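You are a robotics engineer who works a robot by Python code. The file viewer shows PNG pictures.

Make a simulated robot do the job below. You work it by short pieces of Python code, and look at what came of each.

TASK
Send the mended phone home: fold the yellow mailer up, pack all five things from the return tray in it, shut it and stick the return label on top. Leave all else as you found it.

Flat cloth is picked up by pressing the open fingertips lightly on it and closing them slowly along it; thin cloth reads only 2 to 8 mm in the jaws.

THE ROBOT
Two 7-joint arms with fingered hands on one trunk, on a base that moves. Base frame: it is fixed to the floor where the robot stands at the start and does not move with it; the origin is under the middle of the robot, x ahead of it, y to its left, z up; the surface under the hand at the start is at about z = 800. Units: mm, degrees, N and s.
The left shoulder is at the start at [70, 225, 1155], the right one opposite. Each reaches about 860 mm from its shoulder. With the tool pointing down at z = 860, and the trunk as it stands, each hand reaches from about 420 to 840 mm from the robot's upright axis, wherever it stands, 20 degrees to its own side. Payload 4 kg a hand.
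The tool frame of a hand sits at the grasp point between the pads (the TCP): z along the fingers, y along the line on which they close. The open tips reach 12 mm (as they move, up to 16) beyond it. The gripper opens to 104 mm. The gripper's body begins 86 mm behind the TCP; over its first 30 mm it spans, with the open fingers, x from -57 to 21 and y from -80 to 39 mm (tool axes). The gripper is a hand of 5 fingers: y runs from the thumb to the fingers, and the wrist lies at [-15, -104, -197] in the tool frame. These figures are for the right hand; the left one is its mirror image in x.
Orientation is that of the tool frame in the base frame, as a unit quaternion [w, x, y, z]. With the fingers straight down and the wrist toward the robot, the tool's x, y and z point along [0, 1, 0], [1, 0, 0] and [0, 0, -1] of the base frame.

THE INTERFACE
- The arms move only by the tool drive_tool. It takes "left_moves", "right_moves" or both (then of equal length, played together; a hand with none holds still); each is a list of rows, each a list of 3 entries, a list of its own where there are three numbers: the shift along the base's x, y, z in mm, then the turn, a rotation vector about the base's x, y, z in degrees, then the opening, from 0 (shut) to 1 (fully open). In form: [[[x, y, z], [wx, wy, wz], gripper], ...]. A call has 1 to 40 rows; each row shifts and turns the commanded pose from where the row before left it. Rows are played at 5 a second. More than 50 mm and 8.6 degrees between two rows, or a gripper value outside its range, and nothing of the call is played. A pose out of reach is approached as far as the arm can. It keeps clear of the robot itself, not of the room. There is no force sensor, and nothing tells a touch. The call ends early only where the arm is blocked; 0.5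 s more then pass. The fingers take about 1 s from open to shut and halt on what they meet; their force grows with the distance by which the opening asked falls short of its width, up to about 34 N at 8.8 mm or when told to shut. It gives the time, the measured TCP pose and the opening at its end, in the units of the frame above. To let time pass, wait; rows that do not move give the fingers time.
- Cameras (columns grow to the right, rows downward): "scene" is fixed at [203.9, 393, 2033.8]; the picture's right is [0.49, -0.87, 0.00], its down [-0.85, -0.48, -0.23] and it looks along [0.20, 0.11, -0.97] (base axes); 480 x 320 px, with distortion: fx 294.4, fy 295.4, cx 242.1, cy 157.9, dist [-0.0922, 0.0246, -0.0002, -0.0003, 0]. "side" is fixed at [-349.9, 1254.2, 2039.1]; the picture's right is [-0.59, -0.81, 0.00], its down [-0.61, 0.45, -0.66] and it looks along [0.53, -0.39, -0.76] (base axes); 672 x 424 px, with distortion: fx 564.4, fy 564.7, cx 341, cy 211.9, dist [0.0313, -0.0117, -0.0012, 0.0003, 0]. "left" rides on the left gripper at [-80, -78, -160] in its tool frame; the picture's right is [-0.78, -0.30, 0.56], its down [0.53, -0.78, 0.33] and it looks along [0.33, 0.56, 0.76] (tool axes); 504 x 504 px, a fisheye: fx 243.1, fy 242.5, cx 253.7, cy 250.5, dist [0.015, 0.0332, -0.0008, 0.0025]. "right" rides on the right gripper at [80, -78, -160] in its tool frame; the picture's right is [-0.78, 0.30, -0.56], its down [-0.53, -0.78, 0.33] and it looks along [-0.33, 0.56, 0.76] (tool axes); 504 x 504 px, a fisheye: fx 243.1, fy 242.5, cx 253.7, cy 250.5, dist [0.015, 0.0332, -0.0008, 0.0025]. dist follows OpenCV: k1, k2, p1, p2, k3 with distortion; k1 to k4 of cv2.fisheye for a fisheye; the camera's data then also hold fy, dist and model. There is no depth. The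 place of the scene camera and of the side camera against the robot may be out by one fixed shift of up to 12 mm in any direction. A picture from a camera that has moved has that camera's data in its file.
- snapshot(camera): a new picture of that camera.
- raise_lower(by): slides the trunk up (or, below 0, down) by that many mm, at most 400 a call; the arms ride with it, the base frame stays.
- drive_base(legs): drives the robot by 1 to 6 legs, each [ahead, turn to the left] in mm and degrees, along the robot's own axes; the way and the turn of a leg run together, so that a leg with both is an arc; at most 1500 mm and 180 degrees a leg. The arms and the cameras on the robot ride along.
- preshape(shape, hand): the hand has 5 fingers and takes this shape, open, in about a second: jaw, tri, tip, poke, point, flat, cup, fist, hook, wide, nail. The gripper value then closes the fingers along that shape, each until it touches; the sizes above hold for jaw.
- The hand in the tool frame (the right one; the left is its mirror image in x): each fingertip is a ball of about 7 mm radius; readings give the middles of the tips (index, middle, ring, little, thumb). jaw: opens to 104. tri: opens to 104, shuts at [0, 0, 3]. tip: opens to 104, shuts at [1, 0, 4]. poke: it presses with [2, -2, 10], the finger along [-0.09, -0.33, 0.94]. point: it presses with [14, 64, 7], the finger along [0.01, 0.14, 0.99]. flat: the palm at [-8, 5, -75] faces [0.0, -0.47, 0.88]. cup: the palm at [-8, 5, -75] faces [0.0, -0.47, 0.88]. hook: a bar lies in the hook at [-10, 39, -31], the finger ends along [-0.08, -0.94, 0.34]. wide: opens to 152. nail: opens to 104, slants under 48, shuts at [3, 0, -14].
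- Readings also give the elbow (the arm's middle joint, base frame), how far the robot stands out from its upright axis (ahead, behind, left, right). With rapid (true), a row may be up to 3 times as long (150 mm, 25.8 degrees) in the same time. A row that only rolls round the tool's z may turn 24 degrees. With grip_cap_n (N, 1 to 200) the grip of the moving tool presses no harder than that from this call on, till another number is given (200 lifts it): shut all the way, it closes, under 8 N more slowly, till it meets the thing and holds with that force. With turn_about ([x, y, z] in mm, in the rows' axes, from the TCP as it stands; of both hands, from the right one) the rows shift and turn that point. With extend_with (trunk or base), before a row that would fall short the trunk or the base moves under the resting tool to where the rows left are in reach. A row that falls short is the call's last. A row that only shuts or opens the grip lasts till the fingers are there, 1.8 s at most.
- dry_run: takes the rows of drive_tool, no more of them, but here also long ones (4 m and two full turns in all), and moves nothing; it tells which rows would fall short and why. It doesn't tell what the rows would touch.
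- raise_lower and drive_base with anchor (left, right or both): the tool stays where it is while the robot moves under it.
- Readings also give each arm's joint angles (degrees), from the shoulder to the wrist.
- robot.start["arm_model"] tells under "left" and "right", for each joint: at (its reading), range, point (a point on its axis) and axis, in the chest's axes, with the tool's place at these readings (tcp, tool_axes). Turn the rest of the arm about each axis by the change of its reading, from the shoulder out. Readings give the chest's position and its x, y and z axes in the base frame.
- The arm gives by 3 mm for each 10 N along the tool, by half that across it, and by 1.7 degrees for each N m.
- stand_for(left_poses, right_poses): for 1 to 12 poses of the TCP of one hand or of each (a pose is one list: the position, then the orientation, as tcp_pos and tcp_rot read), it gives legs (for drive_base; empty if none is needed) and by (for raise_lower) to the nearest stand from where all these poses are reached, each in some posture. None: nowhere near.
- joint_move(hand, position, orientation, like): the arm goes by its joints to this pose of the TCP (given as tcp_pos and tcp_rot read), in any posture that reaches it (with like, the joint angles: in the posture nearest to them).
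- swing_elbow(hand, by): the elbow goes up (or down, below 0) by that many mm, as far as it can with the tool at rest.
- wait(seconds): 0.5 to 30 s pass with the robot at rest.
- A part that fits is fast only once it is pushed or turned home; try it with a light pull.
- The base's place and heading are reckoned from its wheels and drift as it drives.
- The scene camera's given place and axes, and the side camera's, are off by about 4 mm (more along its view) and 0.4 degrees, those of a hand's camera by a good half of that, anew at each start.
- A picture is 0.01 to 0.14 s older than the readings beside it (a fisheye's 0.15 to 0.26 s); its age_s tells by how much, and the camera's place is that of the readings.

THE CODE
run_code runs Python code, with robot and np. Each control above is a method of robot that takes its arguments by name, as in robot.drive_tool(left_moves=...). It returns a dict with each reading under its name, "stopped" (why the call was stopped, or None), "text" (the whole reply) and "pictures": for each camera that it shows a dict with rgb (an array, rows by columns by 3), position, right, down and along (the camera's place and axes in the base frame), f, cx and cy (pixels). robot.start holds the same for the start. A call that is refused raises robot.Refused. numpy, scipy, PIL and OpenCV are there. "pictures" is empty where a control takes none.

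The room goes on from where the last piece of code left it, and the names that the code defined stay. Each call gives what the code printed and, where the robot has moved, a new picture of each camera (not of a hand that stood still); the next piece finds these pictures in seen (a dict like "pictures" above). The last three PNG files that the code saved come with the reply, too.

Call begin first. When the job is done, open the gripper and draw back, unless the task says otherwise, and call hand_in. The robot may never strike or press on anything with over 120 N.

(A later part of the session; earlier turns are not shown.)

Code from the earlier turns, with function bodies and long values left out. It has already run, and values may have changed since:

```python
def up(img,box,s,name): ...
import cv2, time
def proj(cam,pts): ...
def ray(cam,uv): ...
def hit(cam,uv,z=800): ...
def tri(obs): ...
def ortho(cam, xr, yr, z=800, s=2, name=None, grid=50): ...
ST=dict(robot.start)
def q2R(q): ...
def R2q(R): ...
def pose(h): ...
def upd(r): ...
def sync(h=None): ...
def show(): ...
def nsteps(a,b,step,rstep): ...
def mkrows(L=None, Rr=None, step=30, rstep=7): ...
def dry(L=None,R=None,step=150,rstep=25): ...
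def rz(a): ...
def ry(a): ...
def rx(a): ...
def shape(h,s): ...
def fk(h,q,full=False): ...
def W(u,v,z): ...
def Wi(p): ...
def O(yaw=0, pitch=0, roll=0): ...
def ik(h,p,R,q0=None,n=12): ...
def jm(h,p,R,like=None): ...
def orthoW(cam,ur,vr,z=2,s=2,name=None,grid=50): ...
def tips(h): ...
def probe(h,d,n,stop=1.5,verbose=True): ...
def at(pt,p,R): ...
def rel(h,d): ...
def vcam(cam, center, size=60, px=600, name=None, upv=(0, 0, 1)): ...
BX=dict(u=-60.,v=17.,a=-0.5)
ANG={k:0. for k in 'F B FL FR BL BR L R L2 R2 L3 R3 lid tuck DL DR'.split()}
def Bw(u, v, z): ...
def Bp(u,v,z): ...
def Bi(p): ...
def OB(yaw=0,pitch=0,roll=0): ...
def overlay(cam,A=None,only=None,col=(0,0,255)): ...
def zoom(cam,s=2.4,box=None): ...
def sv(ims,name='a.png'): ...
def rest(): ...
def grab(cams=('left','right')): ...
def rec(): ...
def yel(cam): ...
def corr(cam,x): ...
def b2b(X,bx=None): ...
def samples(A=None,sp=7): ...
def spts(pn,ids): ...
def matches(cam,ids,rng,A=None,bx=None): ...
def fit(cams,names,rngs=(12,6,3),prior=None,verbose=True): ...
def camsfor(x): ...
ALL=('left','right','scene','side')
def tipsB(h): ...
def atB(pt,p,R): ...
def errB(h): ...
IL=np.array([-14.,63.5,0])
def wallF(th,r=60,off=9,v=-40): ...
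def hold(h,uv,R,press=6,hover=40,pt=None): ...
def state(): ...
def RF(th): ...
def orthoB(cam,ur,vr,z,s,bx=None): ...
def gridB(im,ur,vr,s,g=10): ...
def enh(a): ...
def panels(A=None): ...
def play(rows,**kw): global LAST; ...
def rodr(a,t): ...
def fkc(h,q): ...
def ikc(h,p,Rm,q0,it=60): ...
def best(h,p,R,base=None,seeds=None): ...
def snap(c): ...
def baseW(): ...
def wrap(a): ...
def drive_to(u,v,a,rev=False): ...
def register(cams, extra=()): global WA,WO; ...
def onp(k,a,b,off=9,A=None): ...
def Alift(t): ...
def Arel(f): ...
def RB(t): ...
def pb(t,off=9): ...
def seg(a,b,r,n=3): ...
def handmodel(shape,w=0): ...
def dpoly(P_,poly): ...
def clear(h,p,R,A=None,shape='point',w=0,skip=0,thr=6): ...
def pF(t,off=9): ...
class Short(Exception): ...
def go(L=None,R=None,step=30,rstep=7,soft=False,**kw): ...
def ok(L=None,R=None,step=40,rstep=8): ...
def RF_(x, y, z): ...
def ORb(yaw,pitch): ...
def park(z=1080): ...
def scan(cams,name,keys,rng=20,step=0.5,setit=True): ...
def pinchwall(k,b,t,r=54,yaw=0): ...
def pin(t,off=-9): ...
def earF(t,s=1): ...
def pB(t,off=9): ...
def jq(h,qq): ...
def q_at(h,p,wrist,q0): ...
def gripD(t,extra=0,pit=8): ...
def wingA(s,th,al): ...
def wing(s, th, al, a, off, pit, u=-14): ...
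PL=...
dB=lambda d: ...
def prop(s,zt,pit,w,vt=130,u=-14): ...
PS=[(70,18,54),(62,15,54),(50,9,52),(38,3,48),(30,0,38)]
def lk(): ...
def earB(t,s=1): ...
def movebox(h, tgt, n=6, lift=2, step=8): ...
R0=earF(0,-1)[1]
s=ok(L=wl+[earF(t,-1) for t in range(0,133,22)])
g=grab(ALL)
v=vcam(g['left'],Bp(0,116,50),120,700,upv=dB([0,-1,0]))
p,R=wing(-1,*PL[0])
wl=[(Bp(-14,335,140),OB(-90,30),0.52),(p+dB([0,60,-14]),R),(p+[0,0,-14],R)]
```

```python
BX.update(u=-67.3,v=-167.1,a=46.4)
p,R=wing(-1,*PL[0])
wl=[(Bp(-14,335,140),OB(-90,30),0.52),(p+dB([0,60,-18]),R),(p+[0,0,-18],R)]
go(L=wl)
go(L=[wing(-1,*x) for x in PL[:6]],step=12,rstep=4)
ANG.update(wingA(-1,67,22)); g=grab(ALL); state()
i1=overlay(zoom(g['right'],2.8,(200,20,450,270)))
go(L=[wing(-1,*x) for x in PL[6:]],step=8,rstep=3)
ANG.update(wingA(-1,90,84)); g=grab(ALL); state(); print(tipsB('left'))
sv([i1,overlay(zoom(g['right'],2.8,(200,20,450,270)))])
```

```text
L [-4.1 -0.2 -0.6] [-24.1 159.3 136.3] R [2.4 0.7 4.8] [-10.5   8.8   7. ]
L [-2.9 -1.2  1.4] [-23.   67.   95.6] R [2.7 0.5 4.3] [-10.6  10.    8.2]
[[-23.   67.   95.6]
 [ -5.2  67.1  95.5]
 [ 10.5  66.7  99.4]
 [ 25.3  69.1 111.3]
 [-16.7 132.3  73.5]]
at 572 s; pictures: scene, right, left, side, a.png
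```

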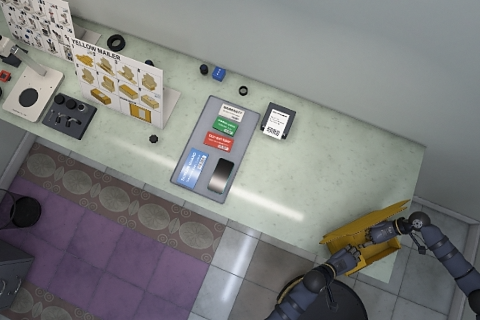

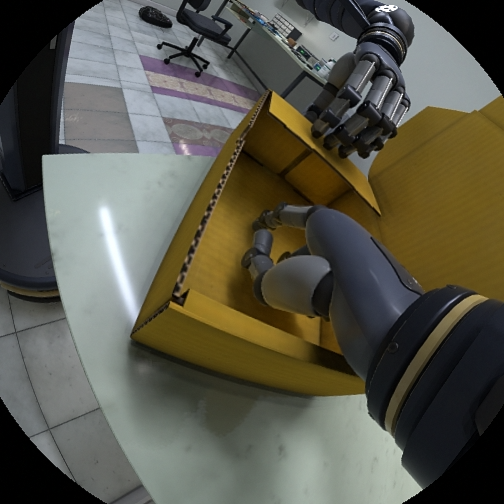

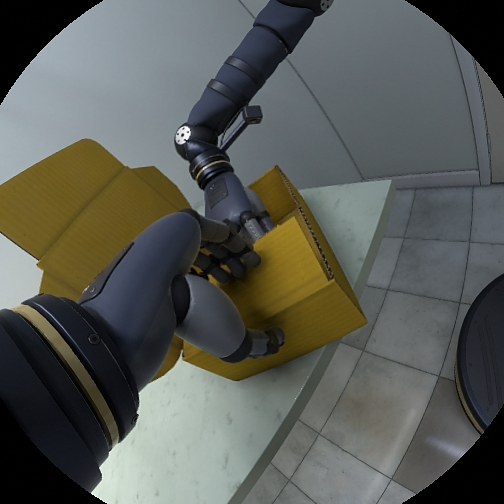

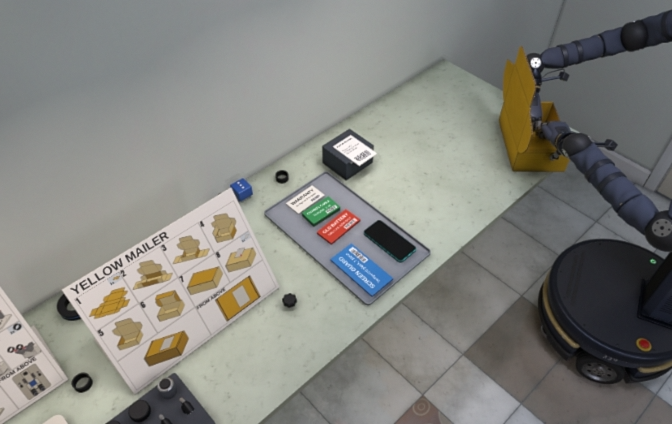

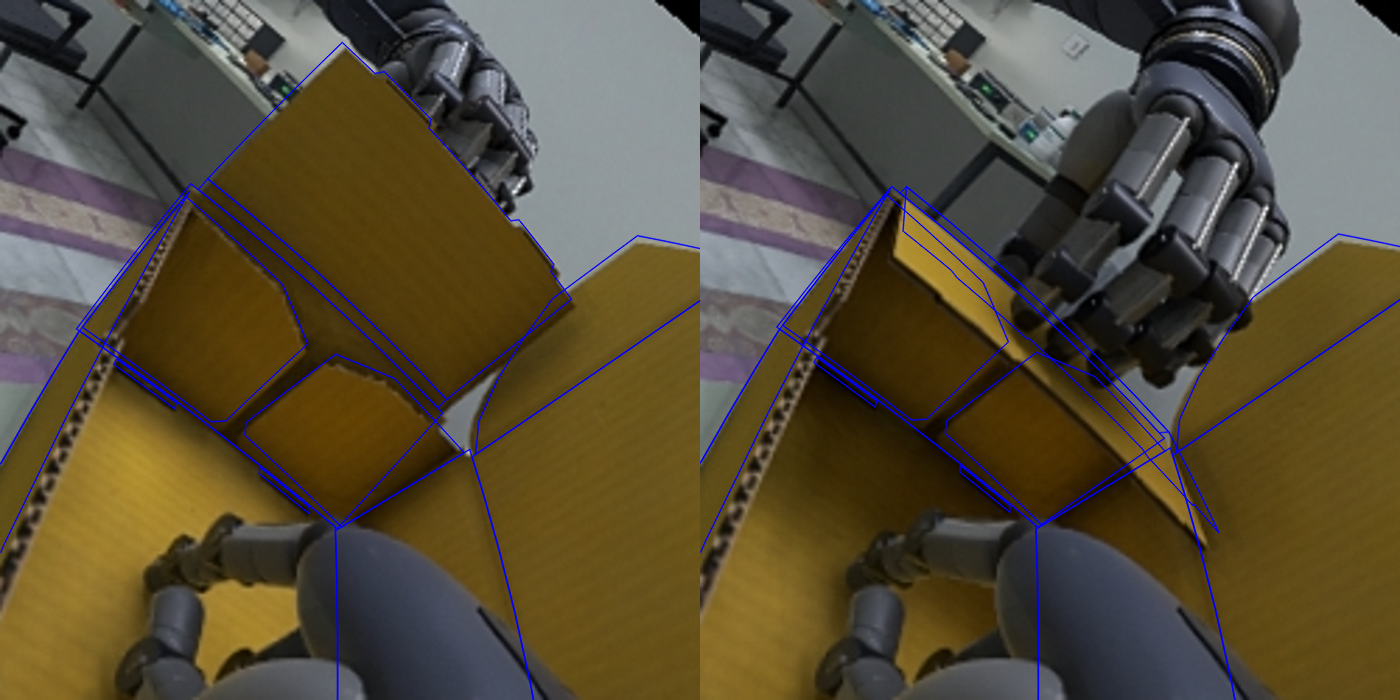

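```python
ims=[]
def lkL(): 
    rest(); ims.append(zoom(snap('right'),3.5,(215,80,395,230))['rgb']); print(ST['left_width'],errB('left'),tipsB('left')[[0,1,2,4],1:].ravel())
go(L=[prop(-1,x[0]+2,x[1],x[2],131) for x in PS],step=4,rstep=2); lkL()
go(L=[prop(-1,28,0,26,132)],step=3)
go(L=[prop(-1,25,0,15,131.5)],step=3); lkL()
go(L=[(Bp(-14,117.5,27),None,0.0)],step=3); go(L=(None,None,0.0)); lkL()
go(L=[(Bp(-14,117.5,31),None,0.2)],step=2); go(L=(None,None,0.42)); go(L=(None,None,0.42)); lkL()
sv(ims[:2]); sv(ims[2:],'b.png')
```

```text
33.4 [-2.1  2.1 -0.2] [ 82.1  29.4  81.5  28.8  81.3  33.  129.3  30.8]
15.3 [-3.4  0.1  1.9] [104.   25.7 103.5  27.3 102.   29.1 122.9  28.5]
11.7 [-3.8 -1.6  1.6] [104.3  26.5 103.5  26.1 103.8  29.5 122.9  27.4]
44.2 [-2.   0.1  0.1] [ 89.9  27.4  89.3  27.2  86.7  30.2 147.8  28.6]
at 583 s; pictures: scene, right, left, side, a.png, b.png
```

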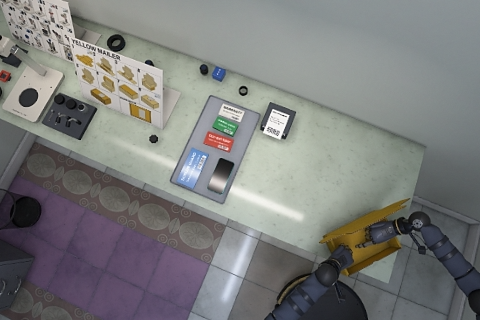

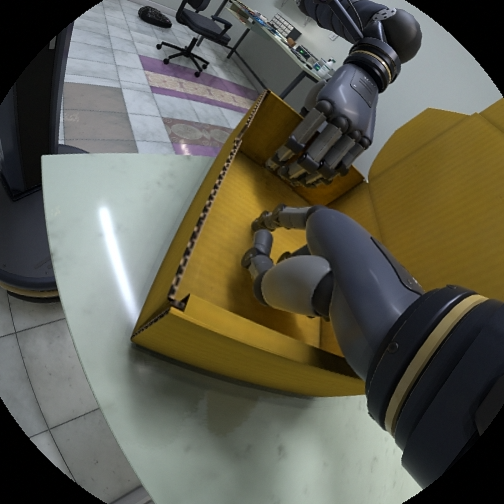

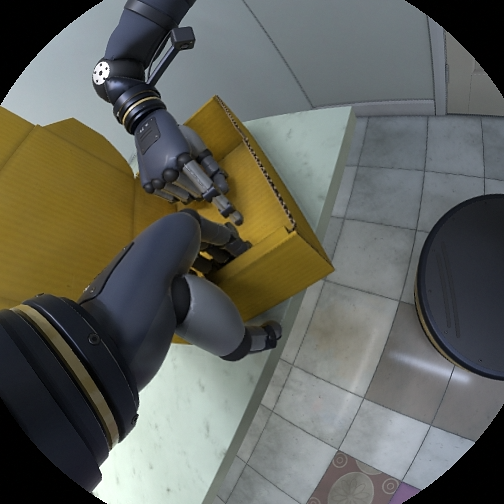

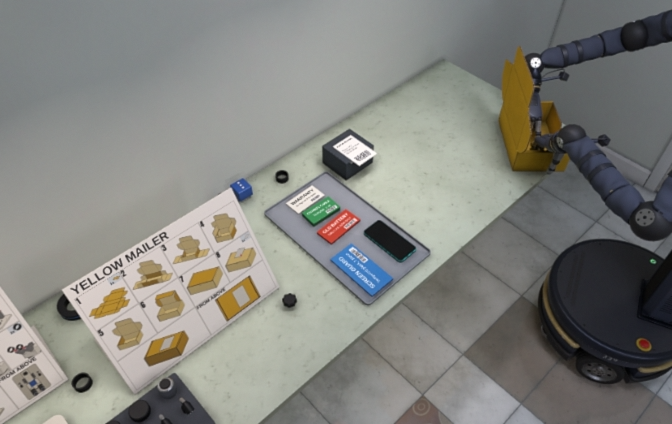

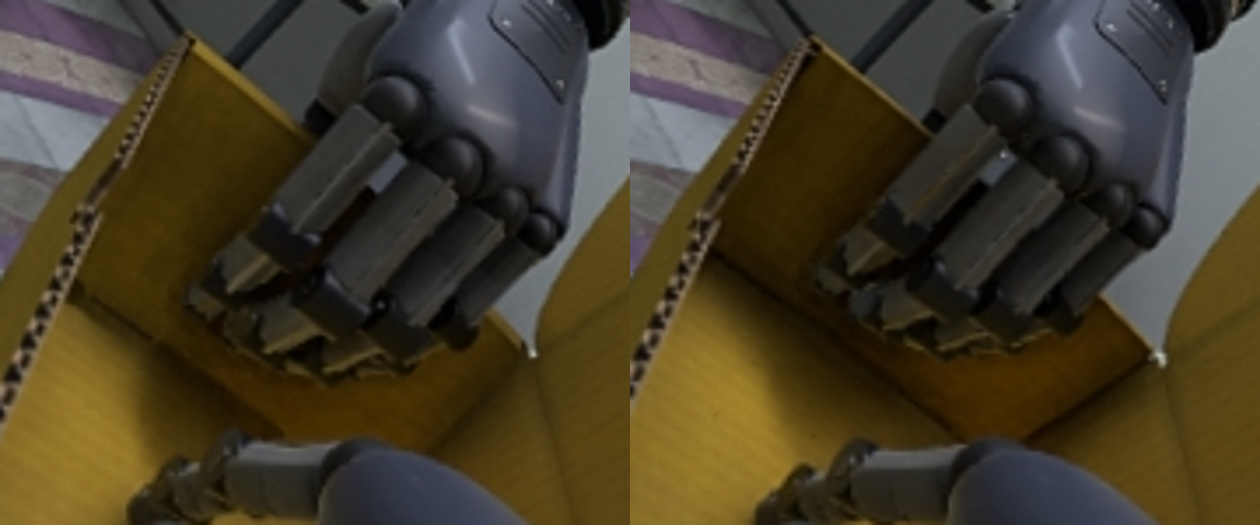

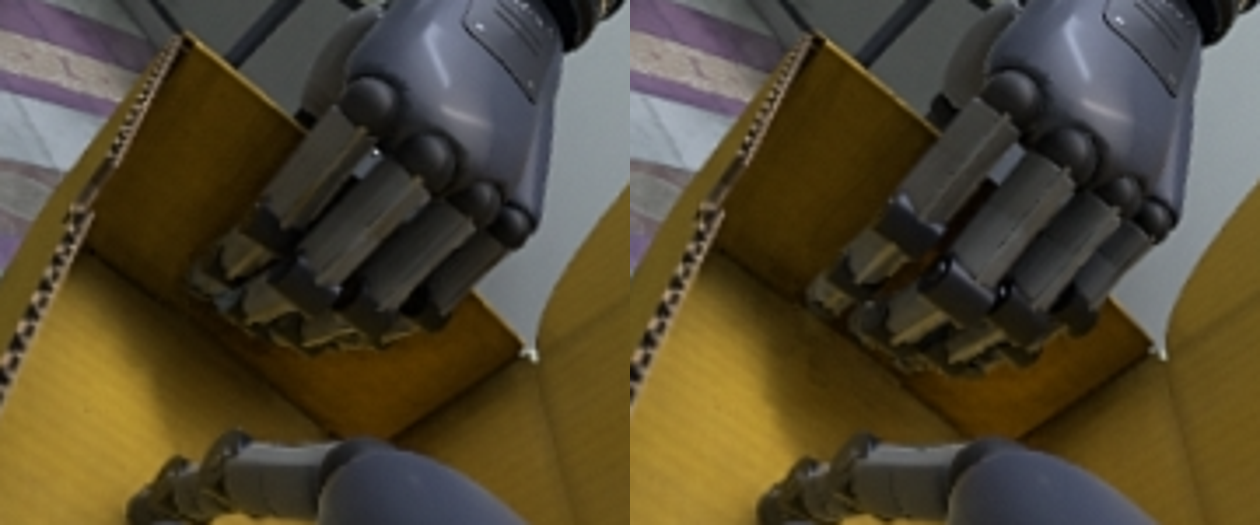

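```python
ANG.update(L=90,L2=90,L3=90,FL=90,BL=90,R=89)
go(R=[(rel('right',[0,0,15]),),(rel('right',[0,0,150]),),(W(-60,-380,200),O(75,8))])
sync('right')
go(L=[(Bp(-14,117.5,45),None,0.35)],step=8)
go(L=(None,None,0.0),grip_cap_n=20); go(L=(None,None,0.0))
g=grab(ALL); fit(list(g.values()),['u','v','a'],rngs=(12,6,3))
movebox('left',(-40,-20,0),n=8)
go(L=(None,None,0.35),grip_cap_n=200); go(L=(rel('left',[0,0,100]),)); go(L=(Bp(-90,60,190),O(-40,0)))
g=grab(ALL); fit(list(g.values()),['u','v','a','lid'],rngs=(25,12,6,3)); show()
```

```text
{'u': -68.3, 'v': -159.9, 'a': 47.4} n [249, 195, 437, 353] med 0.78
every row is in reach
{'u': -34.3, 'v': -22.8, 'a': 3.4, 'lid': 2.5} n [233, 330, 451, 366] med 0.57
left [295.3 128.2 989.5] err [-0.5 -3.1 -0.5] rot err 0.2 w 36.5 jaw J [ 39.  50. -39. 106.  78. -71. -25.] elb [ -86.  231. 1117.]
right [ 413.8 -277.5 1002.9] err [2.6 0.8 1.9] rot err 0.3 w 95.8 point J [ 28.  77. -44. 130.  76. -41.  -6.] elb [ 322. -708. 1210.]
t 603.1 base [-51.5, -293.2, 29.1] chest [-51.4, -290.6, 1280.3]
at 603 s; pictures: scene, right, left, side
```

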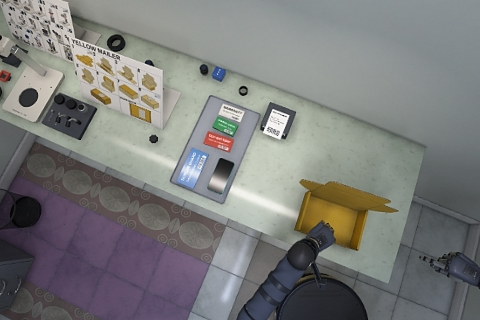

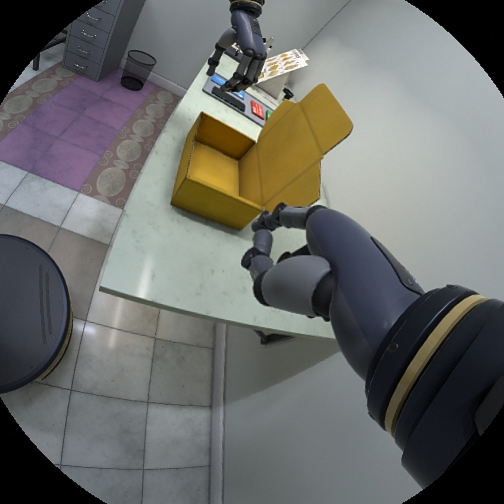

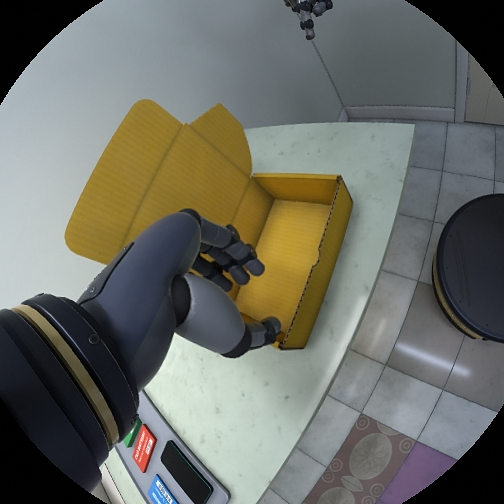

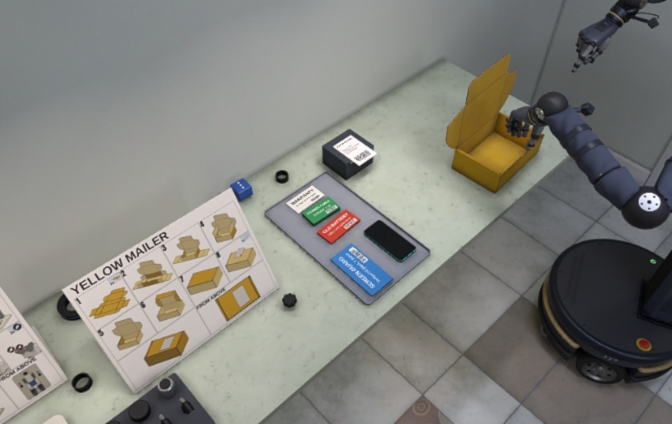

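```python
upd(robot.raise_lower(by=130)); sync()
print(ok(L=(RF_(420,160,1160),ORb(-50,10)),R=(RF_(420,-160,1160),ORb(50,10))))
def park(z=1160): go(L=(RF_(420,160,z),ORb(-50,10)),R=(RF_(420,-160,z),ORb(50,10)))
park()
g=grab(('scene','side')); fit(list(g.values()),['u','v','a','lid'],rngs=(6,3))
drive_to(-490,270,0)
show()
g=grab(); sv([overlay(zoom(g['left'],1.4)),overlay(zoom(g['right'],1.4))])
```

```text
every row is in reach
{'u': -33.3, 'v': -22.4, 'a': 3.7, 'lid': 2.9} n [490, 434] med 0.33
[[0, 64.27433832968586], [613.9965474575721, 0], [0, -86.97496355596398]]
(np.float64(-457.6047315096541), np.float64(262.40993717292696), -1.0993747737218849)
left [ 344.4  516.1 1159.9] err [0. 0. 0.] rot err 0.0 w 36.5 jaw J [ 23.  62. -31. 135.  63. -58.   6.] elb [  49.  843. 1264.]
right [ 374.8  197.3 1160.7] err [0. 0. 0.] rot err 0.0 w 95.8 point J [ 35.  68. -45. 134.  64. -50.  10.] elb [ 150. -188. 1304.]
t 617.5 base [-54.6, 315.8, 5.3] chest [-55.6, 317.9, 1410.8]
at 618 s; pictures: scene, right, left, side, a.png
```

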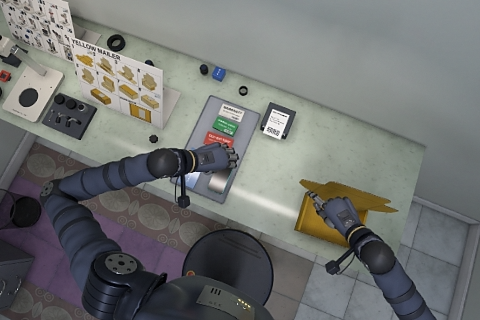

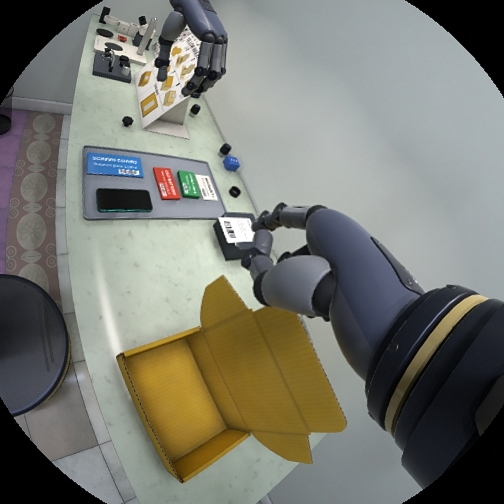

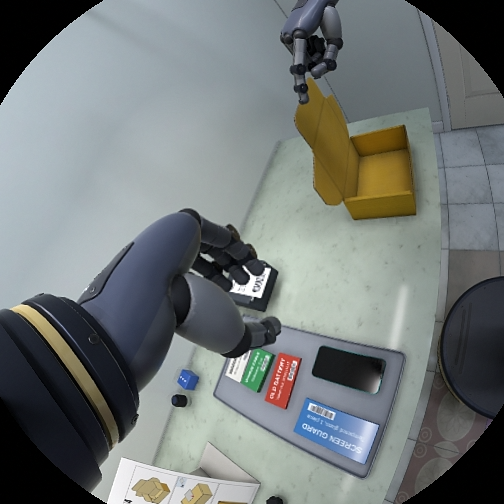

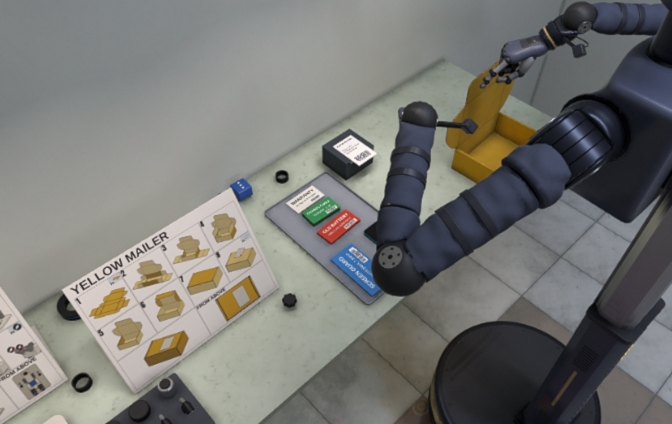

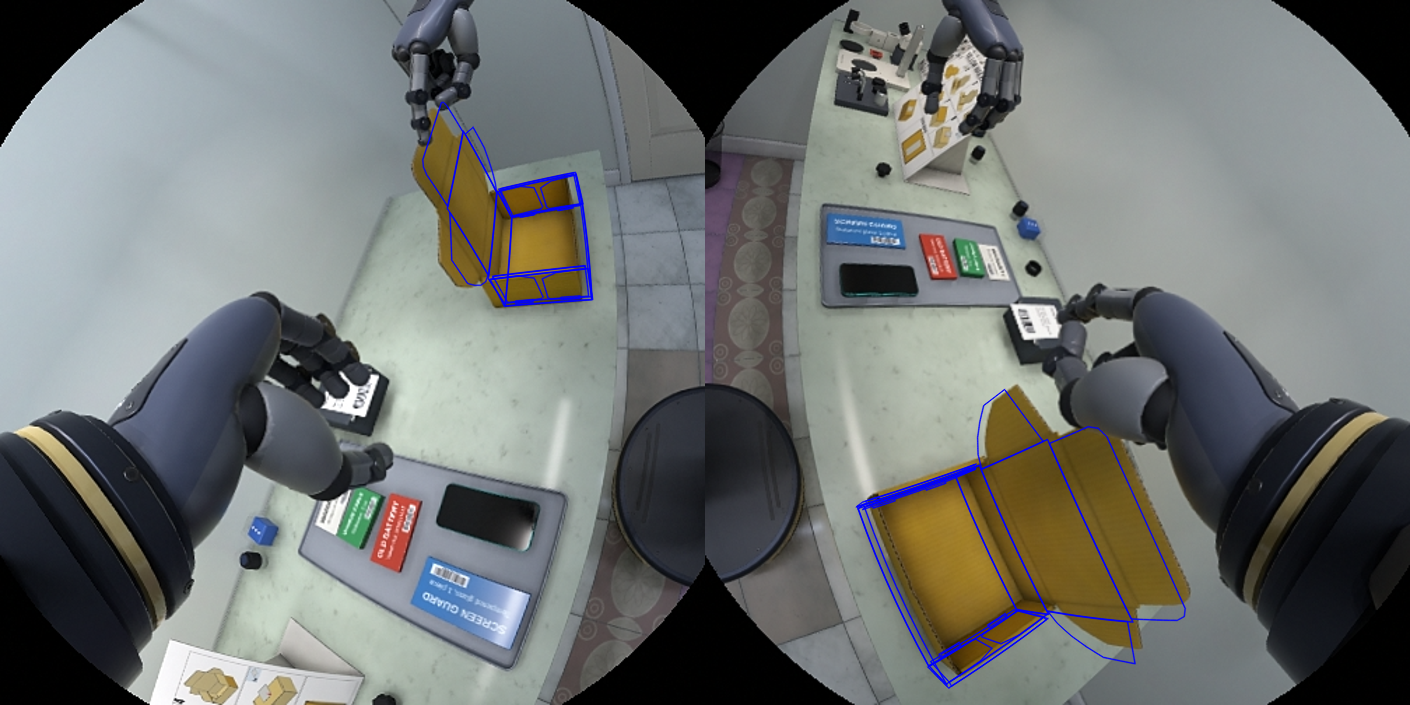

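```python
register(list(g.values())); print(baseW())
go(R=(RF_(400,-260,1130),ORb(40,10)))
upd(robot.raise_lower(by=-60)); sync()
shape('left','jaw')
VIEWS=[]
for p,R in [((30,620,130),O(-30,0)),((200,640,110),O(-40,-10)),((120,640,60),O(-60,15)),((-20,560,70),O(0,10))]:
    s=ok(L=(W(*p),R)); print(s)
    if s.startswith('every'):
        go(L=(W(*p),R)); rest(); VIEWS.append(snap('left'))
sv([v['rgb'] for v in VIEWS[:3]],'b.png')
sv([orthoW(v,(-160,320),(380,700),5,1.5) for v in VIEWS[:3]])
```

```text
{'u': -17.4, 'v': -16.3, 'a': 4.2} n [454, 387] med 0.72
WO [444.3 114.2 800. ] WA 6.971875696796356
(np.float64(-470.7300130325887), np.float64(260.71313270496404), -1.6718756967963566)
every row is in reach
every row is in reach
every row is in reach
every row is in reach
at 633 s; pictures: scene, right, left, side, b.png, a.png
```

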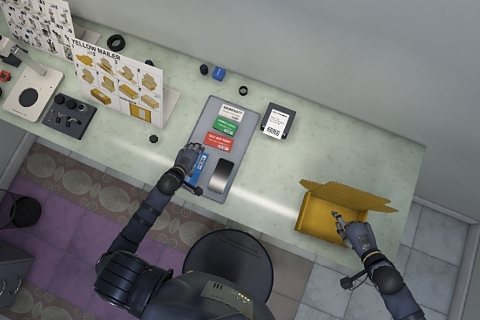

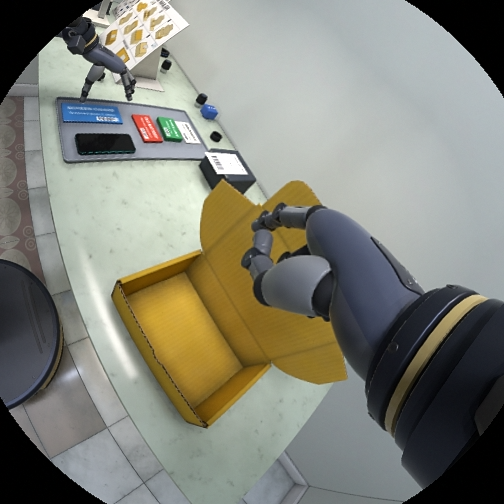

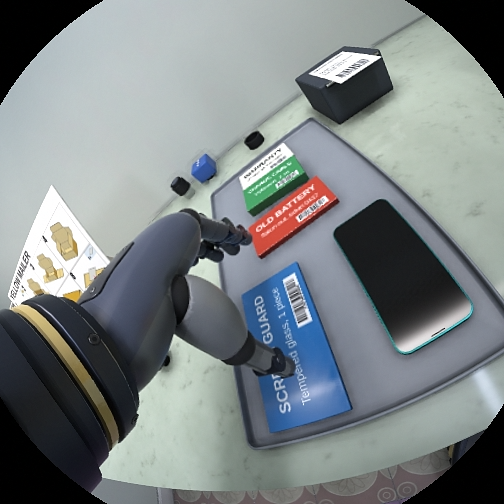

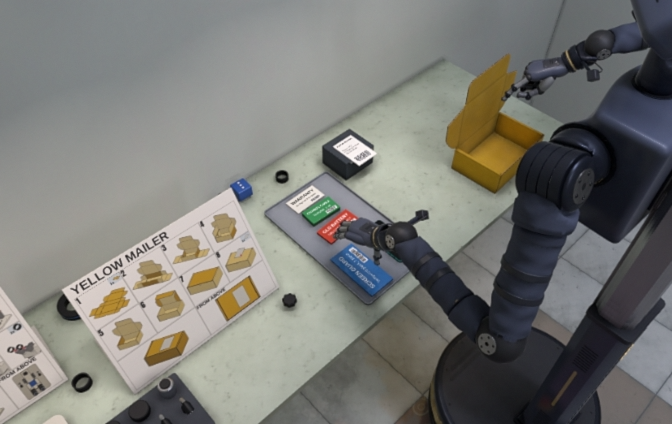

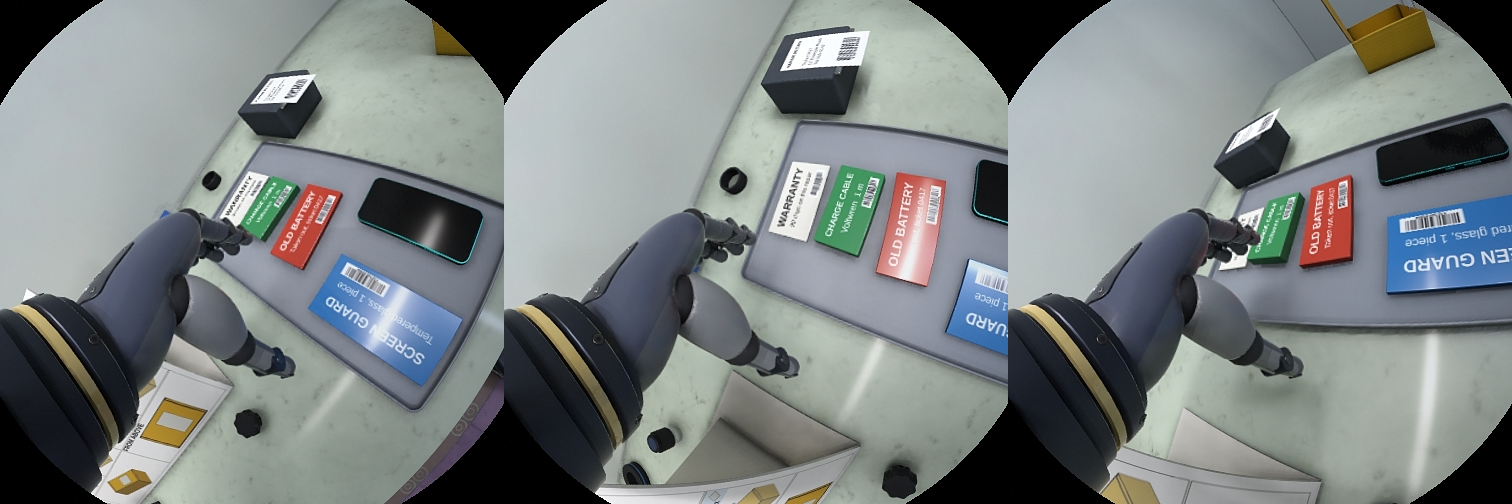

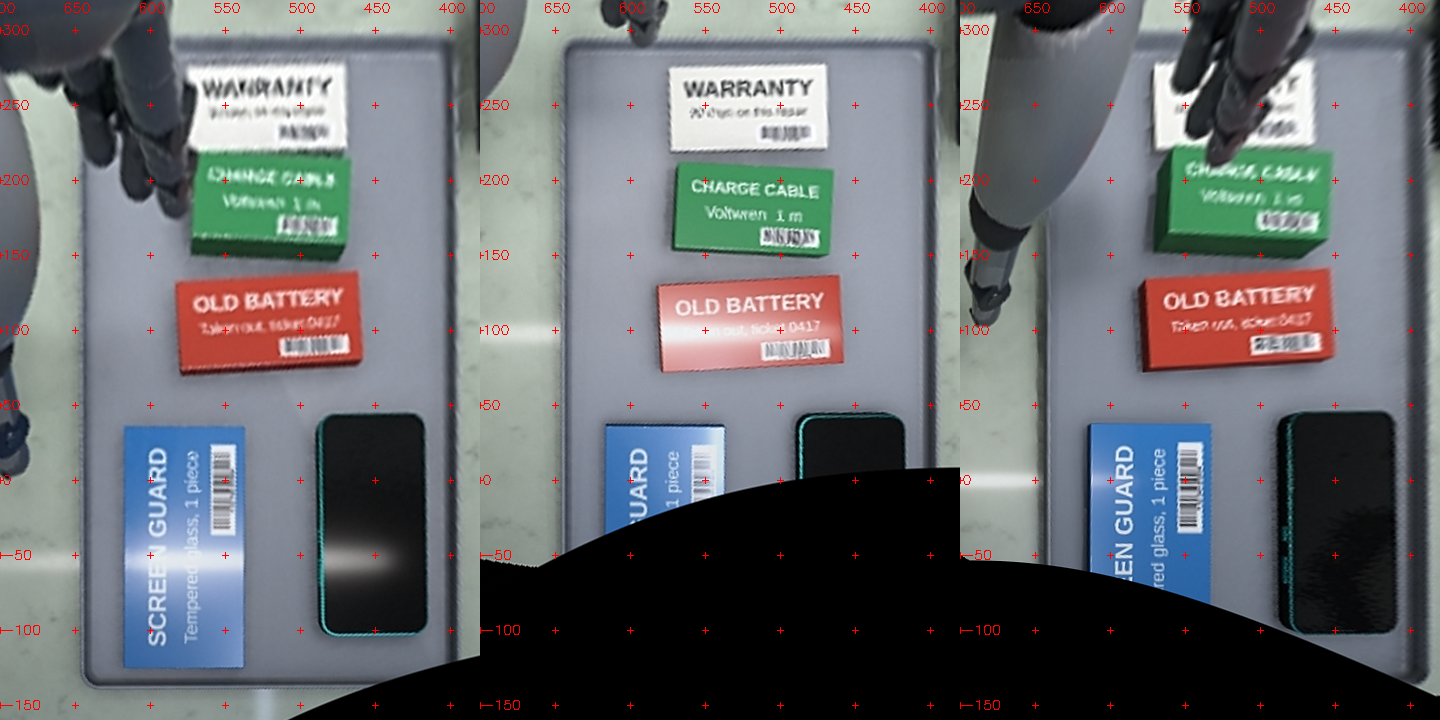

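```python
def zscan(views,ur,vr,zs):
    out=[]
    for z in zs:
        I=[cv2.GaussianBlur(orthoW(v,ur,vr,z,2,grid=0).astype(np.float32).mean(-1),(0,0),1.5) for v in views]
        I=[i-cv2.GaussianBlur(i,(0,0),10) for i in I]; I=[(i-i.mean())/i.std() for i in I]
        out.append(np.mean([(I[a]*I[b]).mean() for a in range(len(I)) for b in range(a)]))
    k=int(np.argmax(out)); return float(zs[k]),round(float(out[k]),2)
zs=np.arange(-3,30,0.5); V=VIEWS
print('warr',zscan([V[0],V[1]],(225,272),(475,565),zs),zscan([V[1],V[3]],(228,272),(475,565),zs))
print('cable',zscan([V[0],V[1],V[3]],(160,205),(472,560),zs),zscan([V[1],V[2]],(160,200),(472,560),zs))
print('batt',zscan([V[0],V[1],V[2],V[3]],(80,130),(465,575),zs))
print('guard',zscan([V[0],V[2],V[3]],(-60,30),(542,590),zs))
sv([vcam(V[2],W(-20,600,5),60,700)['rgb'],vcam(V[2],W(30,490,5),50,700)['rgb']])
sv([vcam(V[1],W(235,560,5),50,700)['rgb'],vcam(V[3],W(-125,550,5),50,700)['rgb']],'b.png')
print([Wi(v['position']) for v in V])
```

```text
warr (6.0, 0.8) (8.0, 0.81)
cable (18.5, 0.68) (19.5, 0.72)
batt (12.0, 0.58)
guard (9.5, 0.44)
[array([-81.9, 588.2, 287.5]), array([107.9, 606.4, 276.9]), array([-10. , 695.7, 193.2]), array([-126.3,  477.9,  212.5])]
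at 633 s; pictures: a.png, b.png
```

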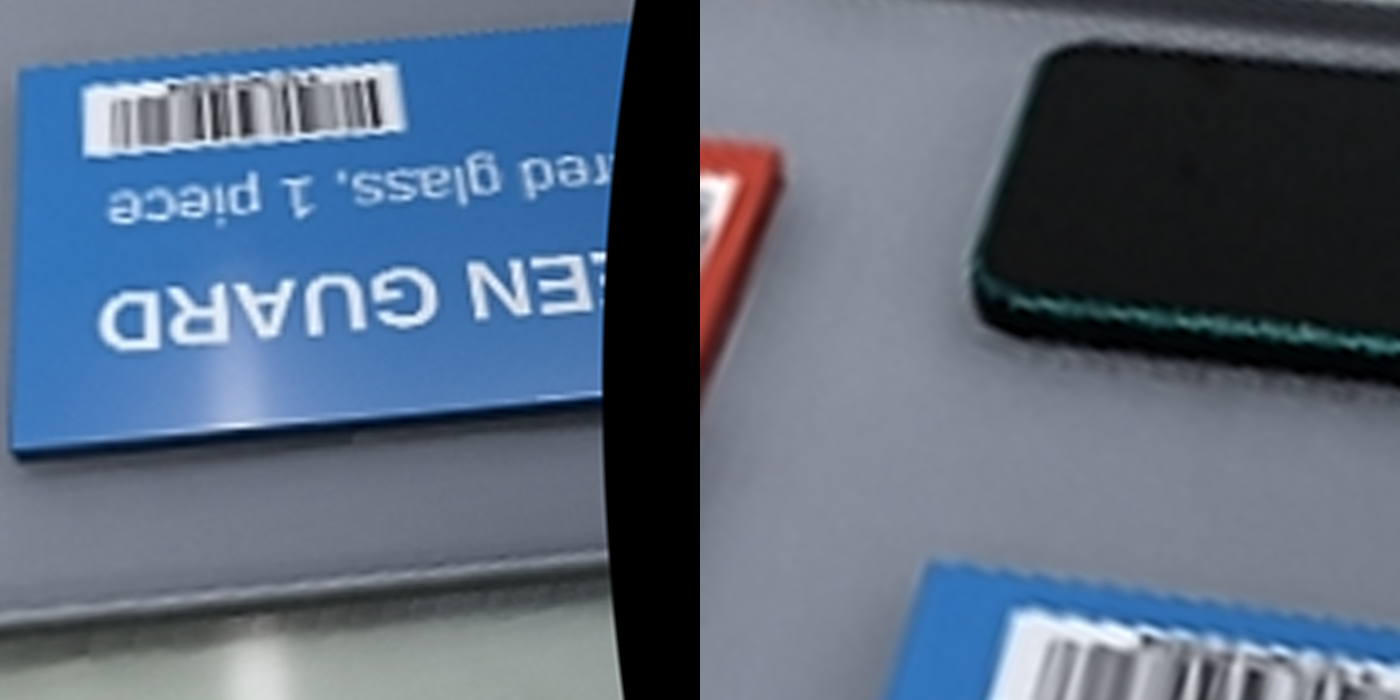

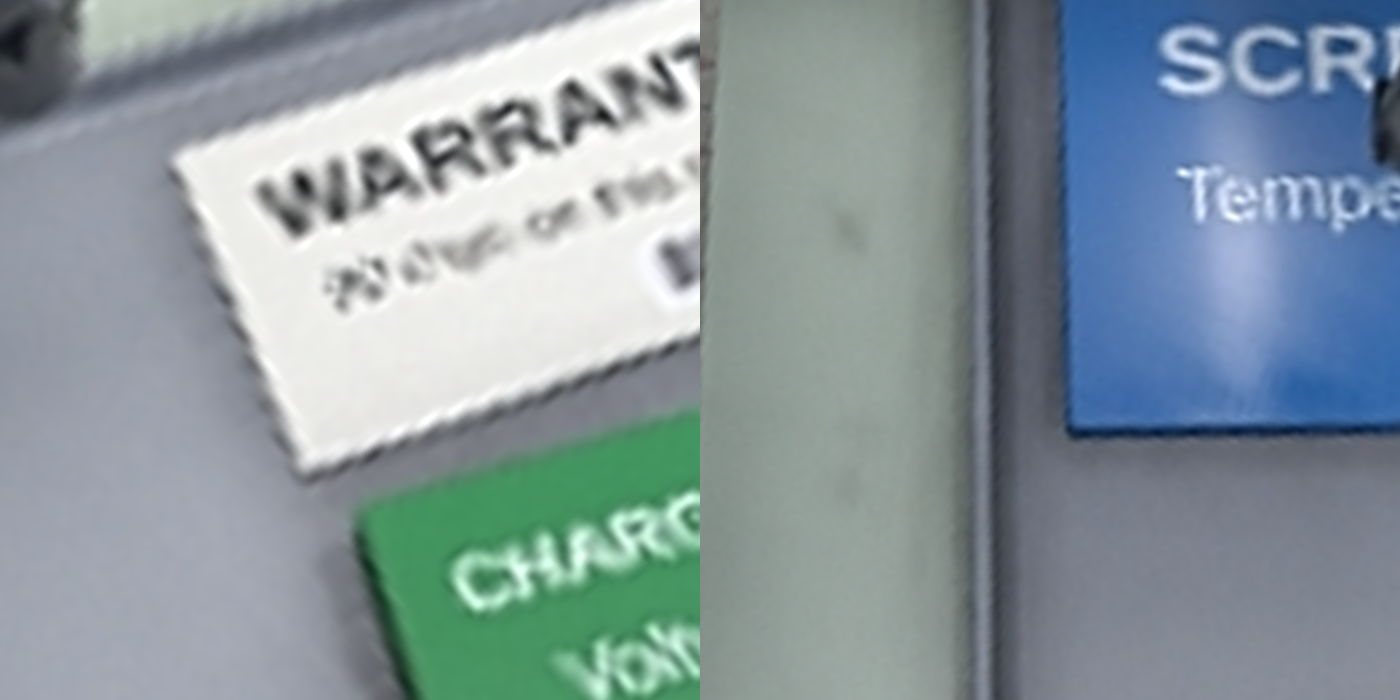

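```python
def rect(view,ur,vr,z,fn,s=3):
    im=orthoW(view,ur,vr,z,s,grid=0).astype(int); m=fn(im[...,0],im[...,1],im[...,2]).astype(np.uint8)
    m=cv2.morphologyEx(m,cv2.MORPH_CLOSE,np.ones((9,9))); m=cv2.morphologyEx(m,cv2.MORPH_OPEN,np.ones((5,5)))
    cs,_=cv2.findContours(m,cv2.RETR_EXTERNAL,cv2.CHAIN_APPROX_NONE); cs=[c for c in cs if cv2.contourArea(c)>300*s*s/3]
    pts=np.concatenate(cs)[:,0].astype(np.float32); uv=np.stack([ur[1]-(pts[:,1]+.5)/s,vr[1]-(pts[:,0]+.5)/s],1).astype(np.float32)
    (cu,cv_),(w,h),a=cv2.minAreaRect(uv)
    if a>45: a-=90; w,h=h,w
    if a<-45: a+=90; w,h=h,w
    return np.round([cu,cv_,w,h,a],1)
blue=lambda r,g,b:(b-r>55); red=lambda r,g,b:(r-g>45); green=lambda r,g,b:(g-r>35)&(g-b>15); white=lambda r,g,b:(np.minimum(np.minimum(r,g),b)>205); dark=lambda r,g,b:(r<55)
print('guard',rect(V[0],(-135,50),(525,630),8.5,blue))
print('phone',rect(V[0],(-115,60),(408,505),12,dark),rect(V[3],(-115,60),(408,505),12,dark))
print('batt',rect(V[1],(60,146),(445,595),12,red),rect(V[0],(60,146),(445,595),12,red))
print('cable',rect(V[1],(140,218),(450,590),19,green))
print('warr',rect(V[1],(212,285),(455,590),7,white))
```

```text
guard [-45.2 577.2 160.   80.    0. ]
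phone [-31.7 455.9 144.9  71.6   0.8] [-21.2 453.3 126.   68.3   0. ]
batt [104.2 521.6  57.7 118.8   3.1] [100.9 522.   60.4 120.1   3.3]
cable [177.  521.9  55.5  99.5  -2.7]
warr [247.2 521.4  54.9 103.5   1.1]
at 633 s; pictures: none, as the robot has not moved
```

```python
go(L=(W(-20,560,160),O(-50,5)))
shape('right','jaw')
wr=[(Bp(-20,-140,200),OB(70,5),0.35),(Bp(-14,-117,130),OB(90,0))]
print(ok(R=wr+[(Bp(-14,-117,42),)]))
go(R=wr); g=grab(('right',)); fit(list(g.values()),['u','v','a'],rngs=(6,3))
go(R=(Bp(-14,-117,42),OB(90,0)),step=15)
go(R=(None,None,0.0),grip_cap_n=20); go(R=(None,None,0.0))
g=grab(ALL); fit(list(g.values()),['u','v','a'],rngs=(12,6,3))
movebox('right',(-25,135,0))
go(R=(None,None,0.35),grip_cap_n=200); go(R=(rel('right',[0,0,100]),)); go(R=(Bp(-20,-190,190),OB(55,0)))
g=grab(ALL); fit(list(g.values()),['u','v','a','lid'],rngs=(25,12,6,3)); show()
```

```text
every row is in reach
{'u': -34.3, 'v': -24.9, 'a': 2.7} n [302] med 0.74
{'u': -22.9, 'v': -25.6, 'a': -2.5} n [318, 249, 447, 306] med 0.74
every row is in reach
{'u': -23.3, 'v': 132.1, 'a': -0.7, 'lid': 2.9} n [368, 314, 556, 425] med 0.64
left [355.5 668.9 961.2] err [-1.   1.3  1.2] rot err 0.3 w 95.1 jaw J [ -1.  64. -18. 108.  82. -45. -35.] elb [ -17.  844. 1202.]
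right [407.3  50.3 988.9] err [ 1.  -3.8 -1.1] rot err 0.3 w 36.4 jaw J [ 26.  75. -47. 110.  92. -44. -37.] elb [ 117. -211. 1272.]
t 658.6 base [-54.6, 315.7, 5.3] chest [-55.9, 317.8, 1351.5]
at 659 s; pictures: scene, right, left, side
```

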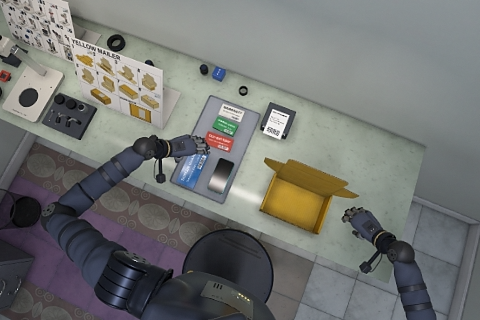

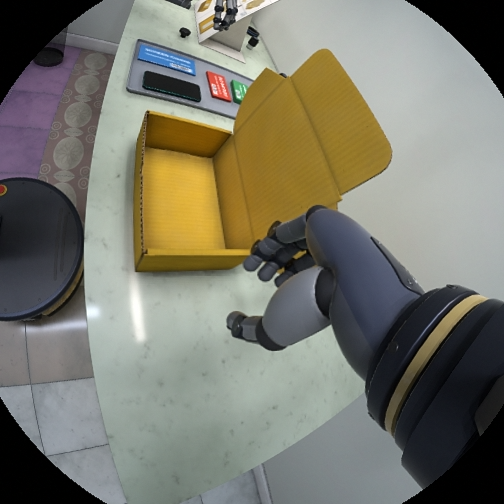

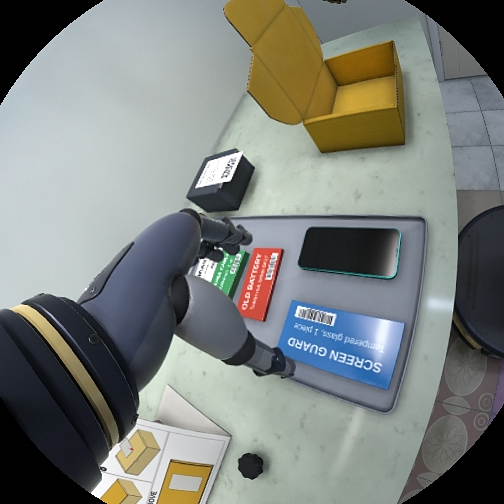

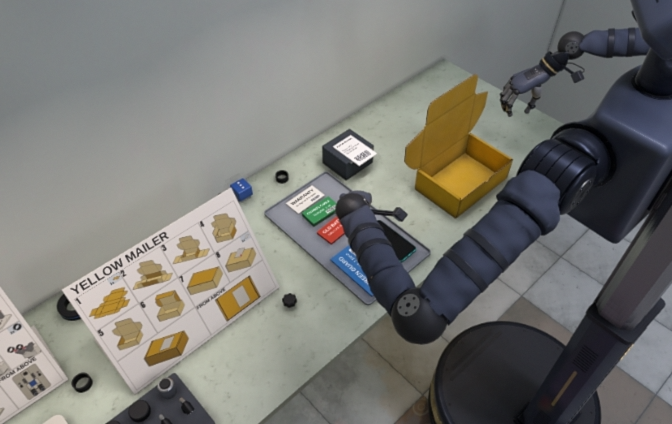

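```python
sync('left'); sync('right')
shape('left','tri')
Rg=O(-90,0)
print(ok(L=[(W(-47,577,70),Rg,0.88),(W(-47,577,14),),(W(-47,577,150),),(Bp(5,0,150),OB(0,0)),(Bp(5,0,14),)]))
go(L=[(W(-47,577,70),Rg,0.88)]); rest(); sync('left')
go(L=(W(-47,577,22),Rg),step=10)
print(ST['left_width'],ST['left_fingertips'])
probe('left',[0,0,-1.5],8,2.0)
c=snap('left'); sv(zoom(c,3.5,(170,190,370,420))['rgb'])
```

```text
every row is in reach
91.6 [[-7.4, 53.4, 4.6], [8.9, 53.2, 4.9], [24.8, -7.4, -55.6], [36.0, -7.5, -62.8], [-0.1, -54.1, 3.0]]
[-47.  577.   20.5] err [ 1.9 -0.7 -1. ] idx [-52.3 522.9  14.7] th [-45.3 630.4  16.7] rot 0.4
[-47. 577.  19.] err [ 1.8 -0.1 -0.5] idx [-52.5 523.5  13.7] th [-45.4 631.   15.7] rot 0.4
[-47.  577.   17.5] err [2.3 0.5 0.7] idx [-52.  524.2  13.3] th [-44.9 631.7  15.5] rot 0.4
[-47. 577.  16.] err [ 2.3 -0.1  0. ] idx [-51.9 523.5  11.2] th [-44.9 631.   13.2] rot 0.4
[-47.  577.   14.5] err [2.6 0.3 2.5] idx [-51.7 523.9  12.2] th [-44.7 631.4  14.2] rot 0.4
at 668 s; pictures: scene, left, side, a.png
```

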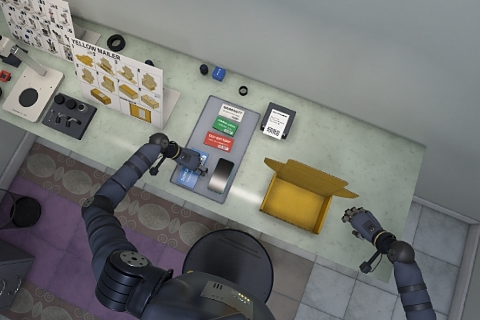

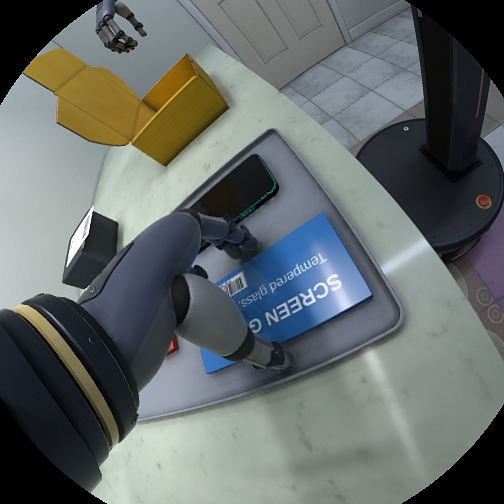

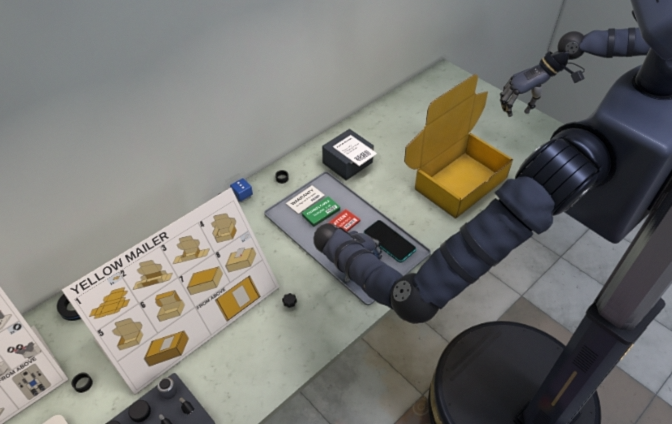

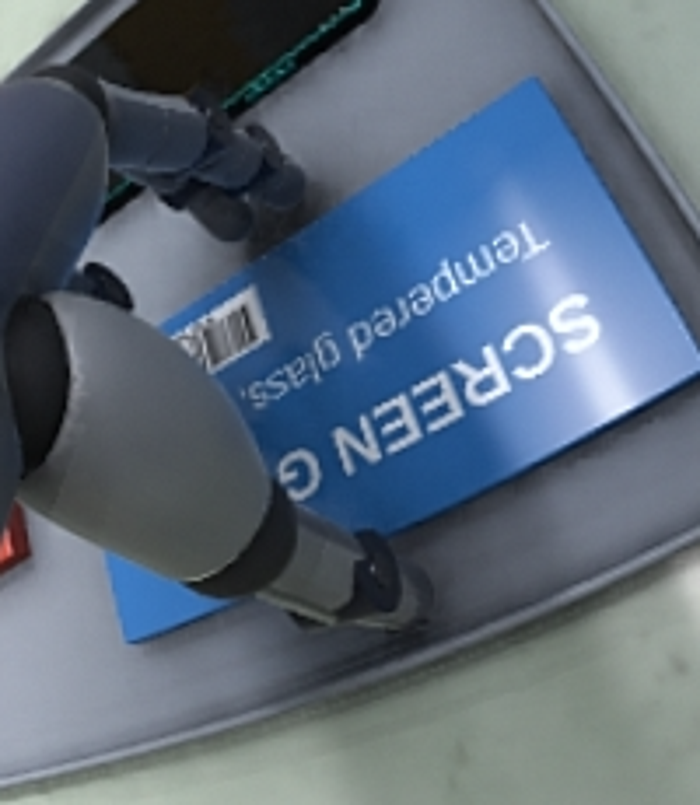

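```python
state()
import inspect
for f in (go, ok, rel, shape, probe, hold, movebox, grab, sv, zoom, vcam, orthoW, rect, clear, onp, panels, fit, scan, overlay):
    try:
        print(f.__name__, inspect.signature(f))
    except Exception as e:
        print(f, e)
grab(ALL)
sv([zoom('left',1.6), zoom('right',1.6)],'a.png')
```

```text
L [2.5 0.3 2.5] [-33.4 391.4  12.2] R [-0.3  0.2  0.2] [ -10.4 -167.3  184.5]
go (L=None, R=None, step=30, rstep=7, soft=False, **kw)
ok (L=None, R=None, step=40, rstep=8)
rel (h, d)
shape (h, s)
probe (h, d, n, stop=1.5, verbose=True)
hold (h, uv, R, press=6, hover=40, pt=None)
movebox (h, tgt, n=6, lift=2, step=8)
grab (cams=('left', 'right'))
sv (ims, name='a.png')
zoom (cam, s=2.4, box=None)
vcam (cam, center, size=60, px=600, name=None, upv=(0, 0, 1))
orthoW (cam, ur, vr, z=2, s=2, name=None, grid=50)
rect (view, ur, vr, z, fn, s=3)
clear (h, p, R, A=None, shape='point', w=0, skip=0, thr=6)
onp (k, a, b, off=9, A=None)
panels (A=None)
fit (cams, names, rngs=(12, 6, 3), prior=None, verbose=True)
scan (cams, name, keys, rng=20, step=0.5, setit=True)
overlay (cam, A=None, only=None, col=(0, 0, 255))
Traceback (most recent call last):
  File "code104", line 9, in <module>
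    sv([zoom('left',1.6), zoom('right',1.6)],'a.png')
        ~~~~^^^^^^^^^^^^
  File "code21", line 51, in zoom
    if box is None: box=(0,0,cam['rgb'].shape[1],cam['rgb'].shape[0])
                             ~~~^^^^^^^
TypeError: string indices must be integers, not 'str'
at 668 s; pictures: scene, side
```

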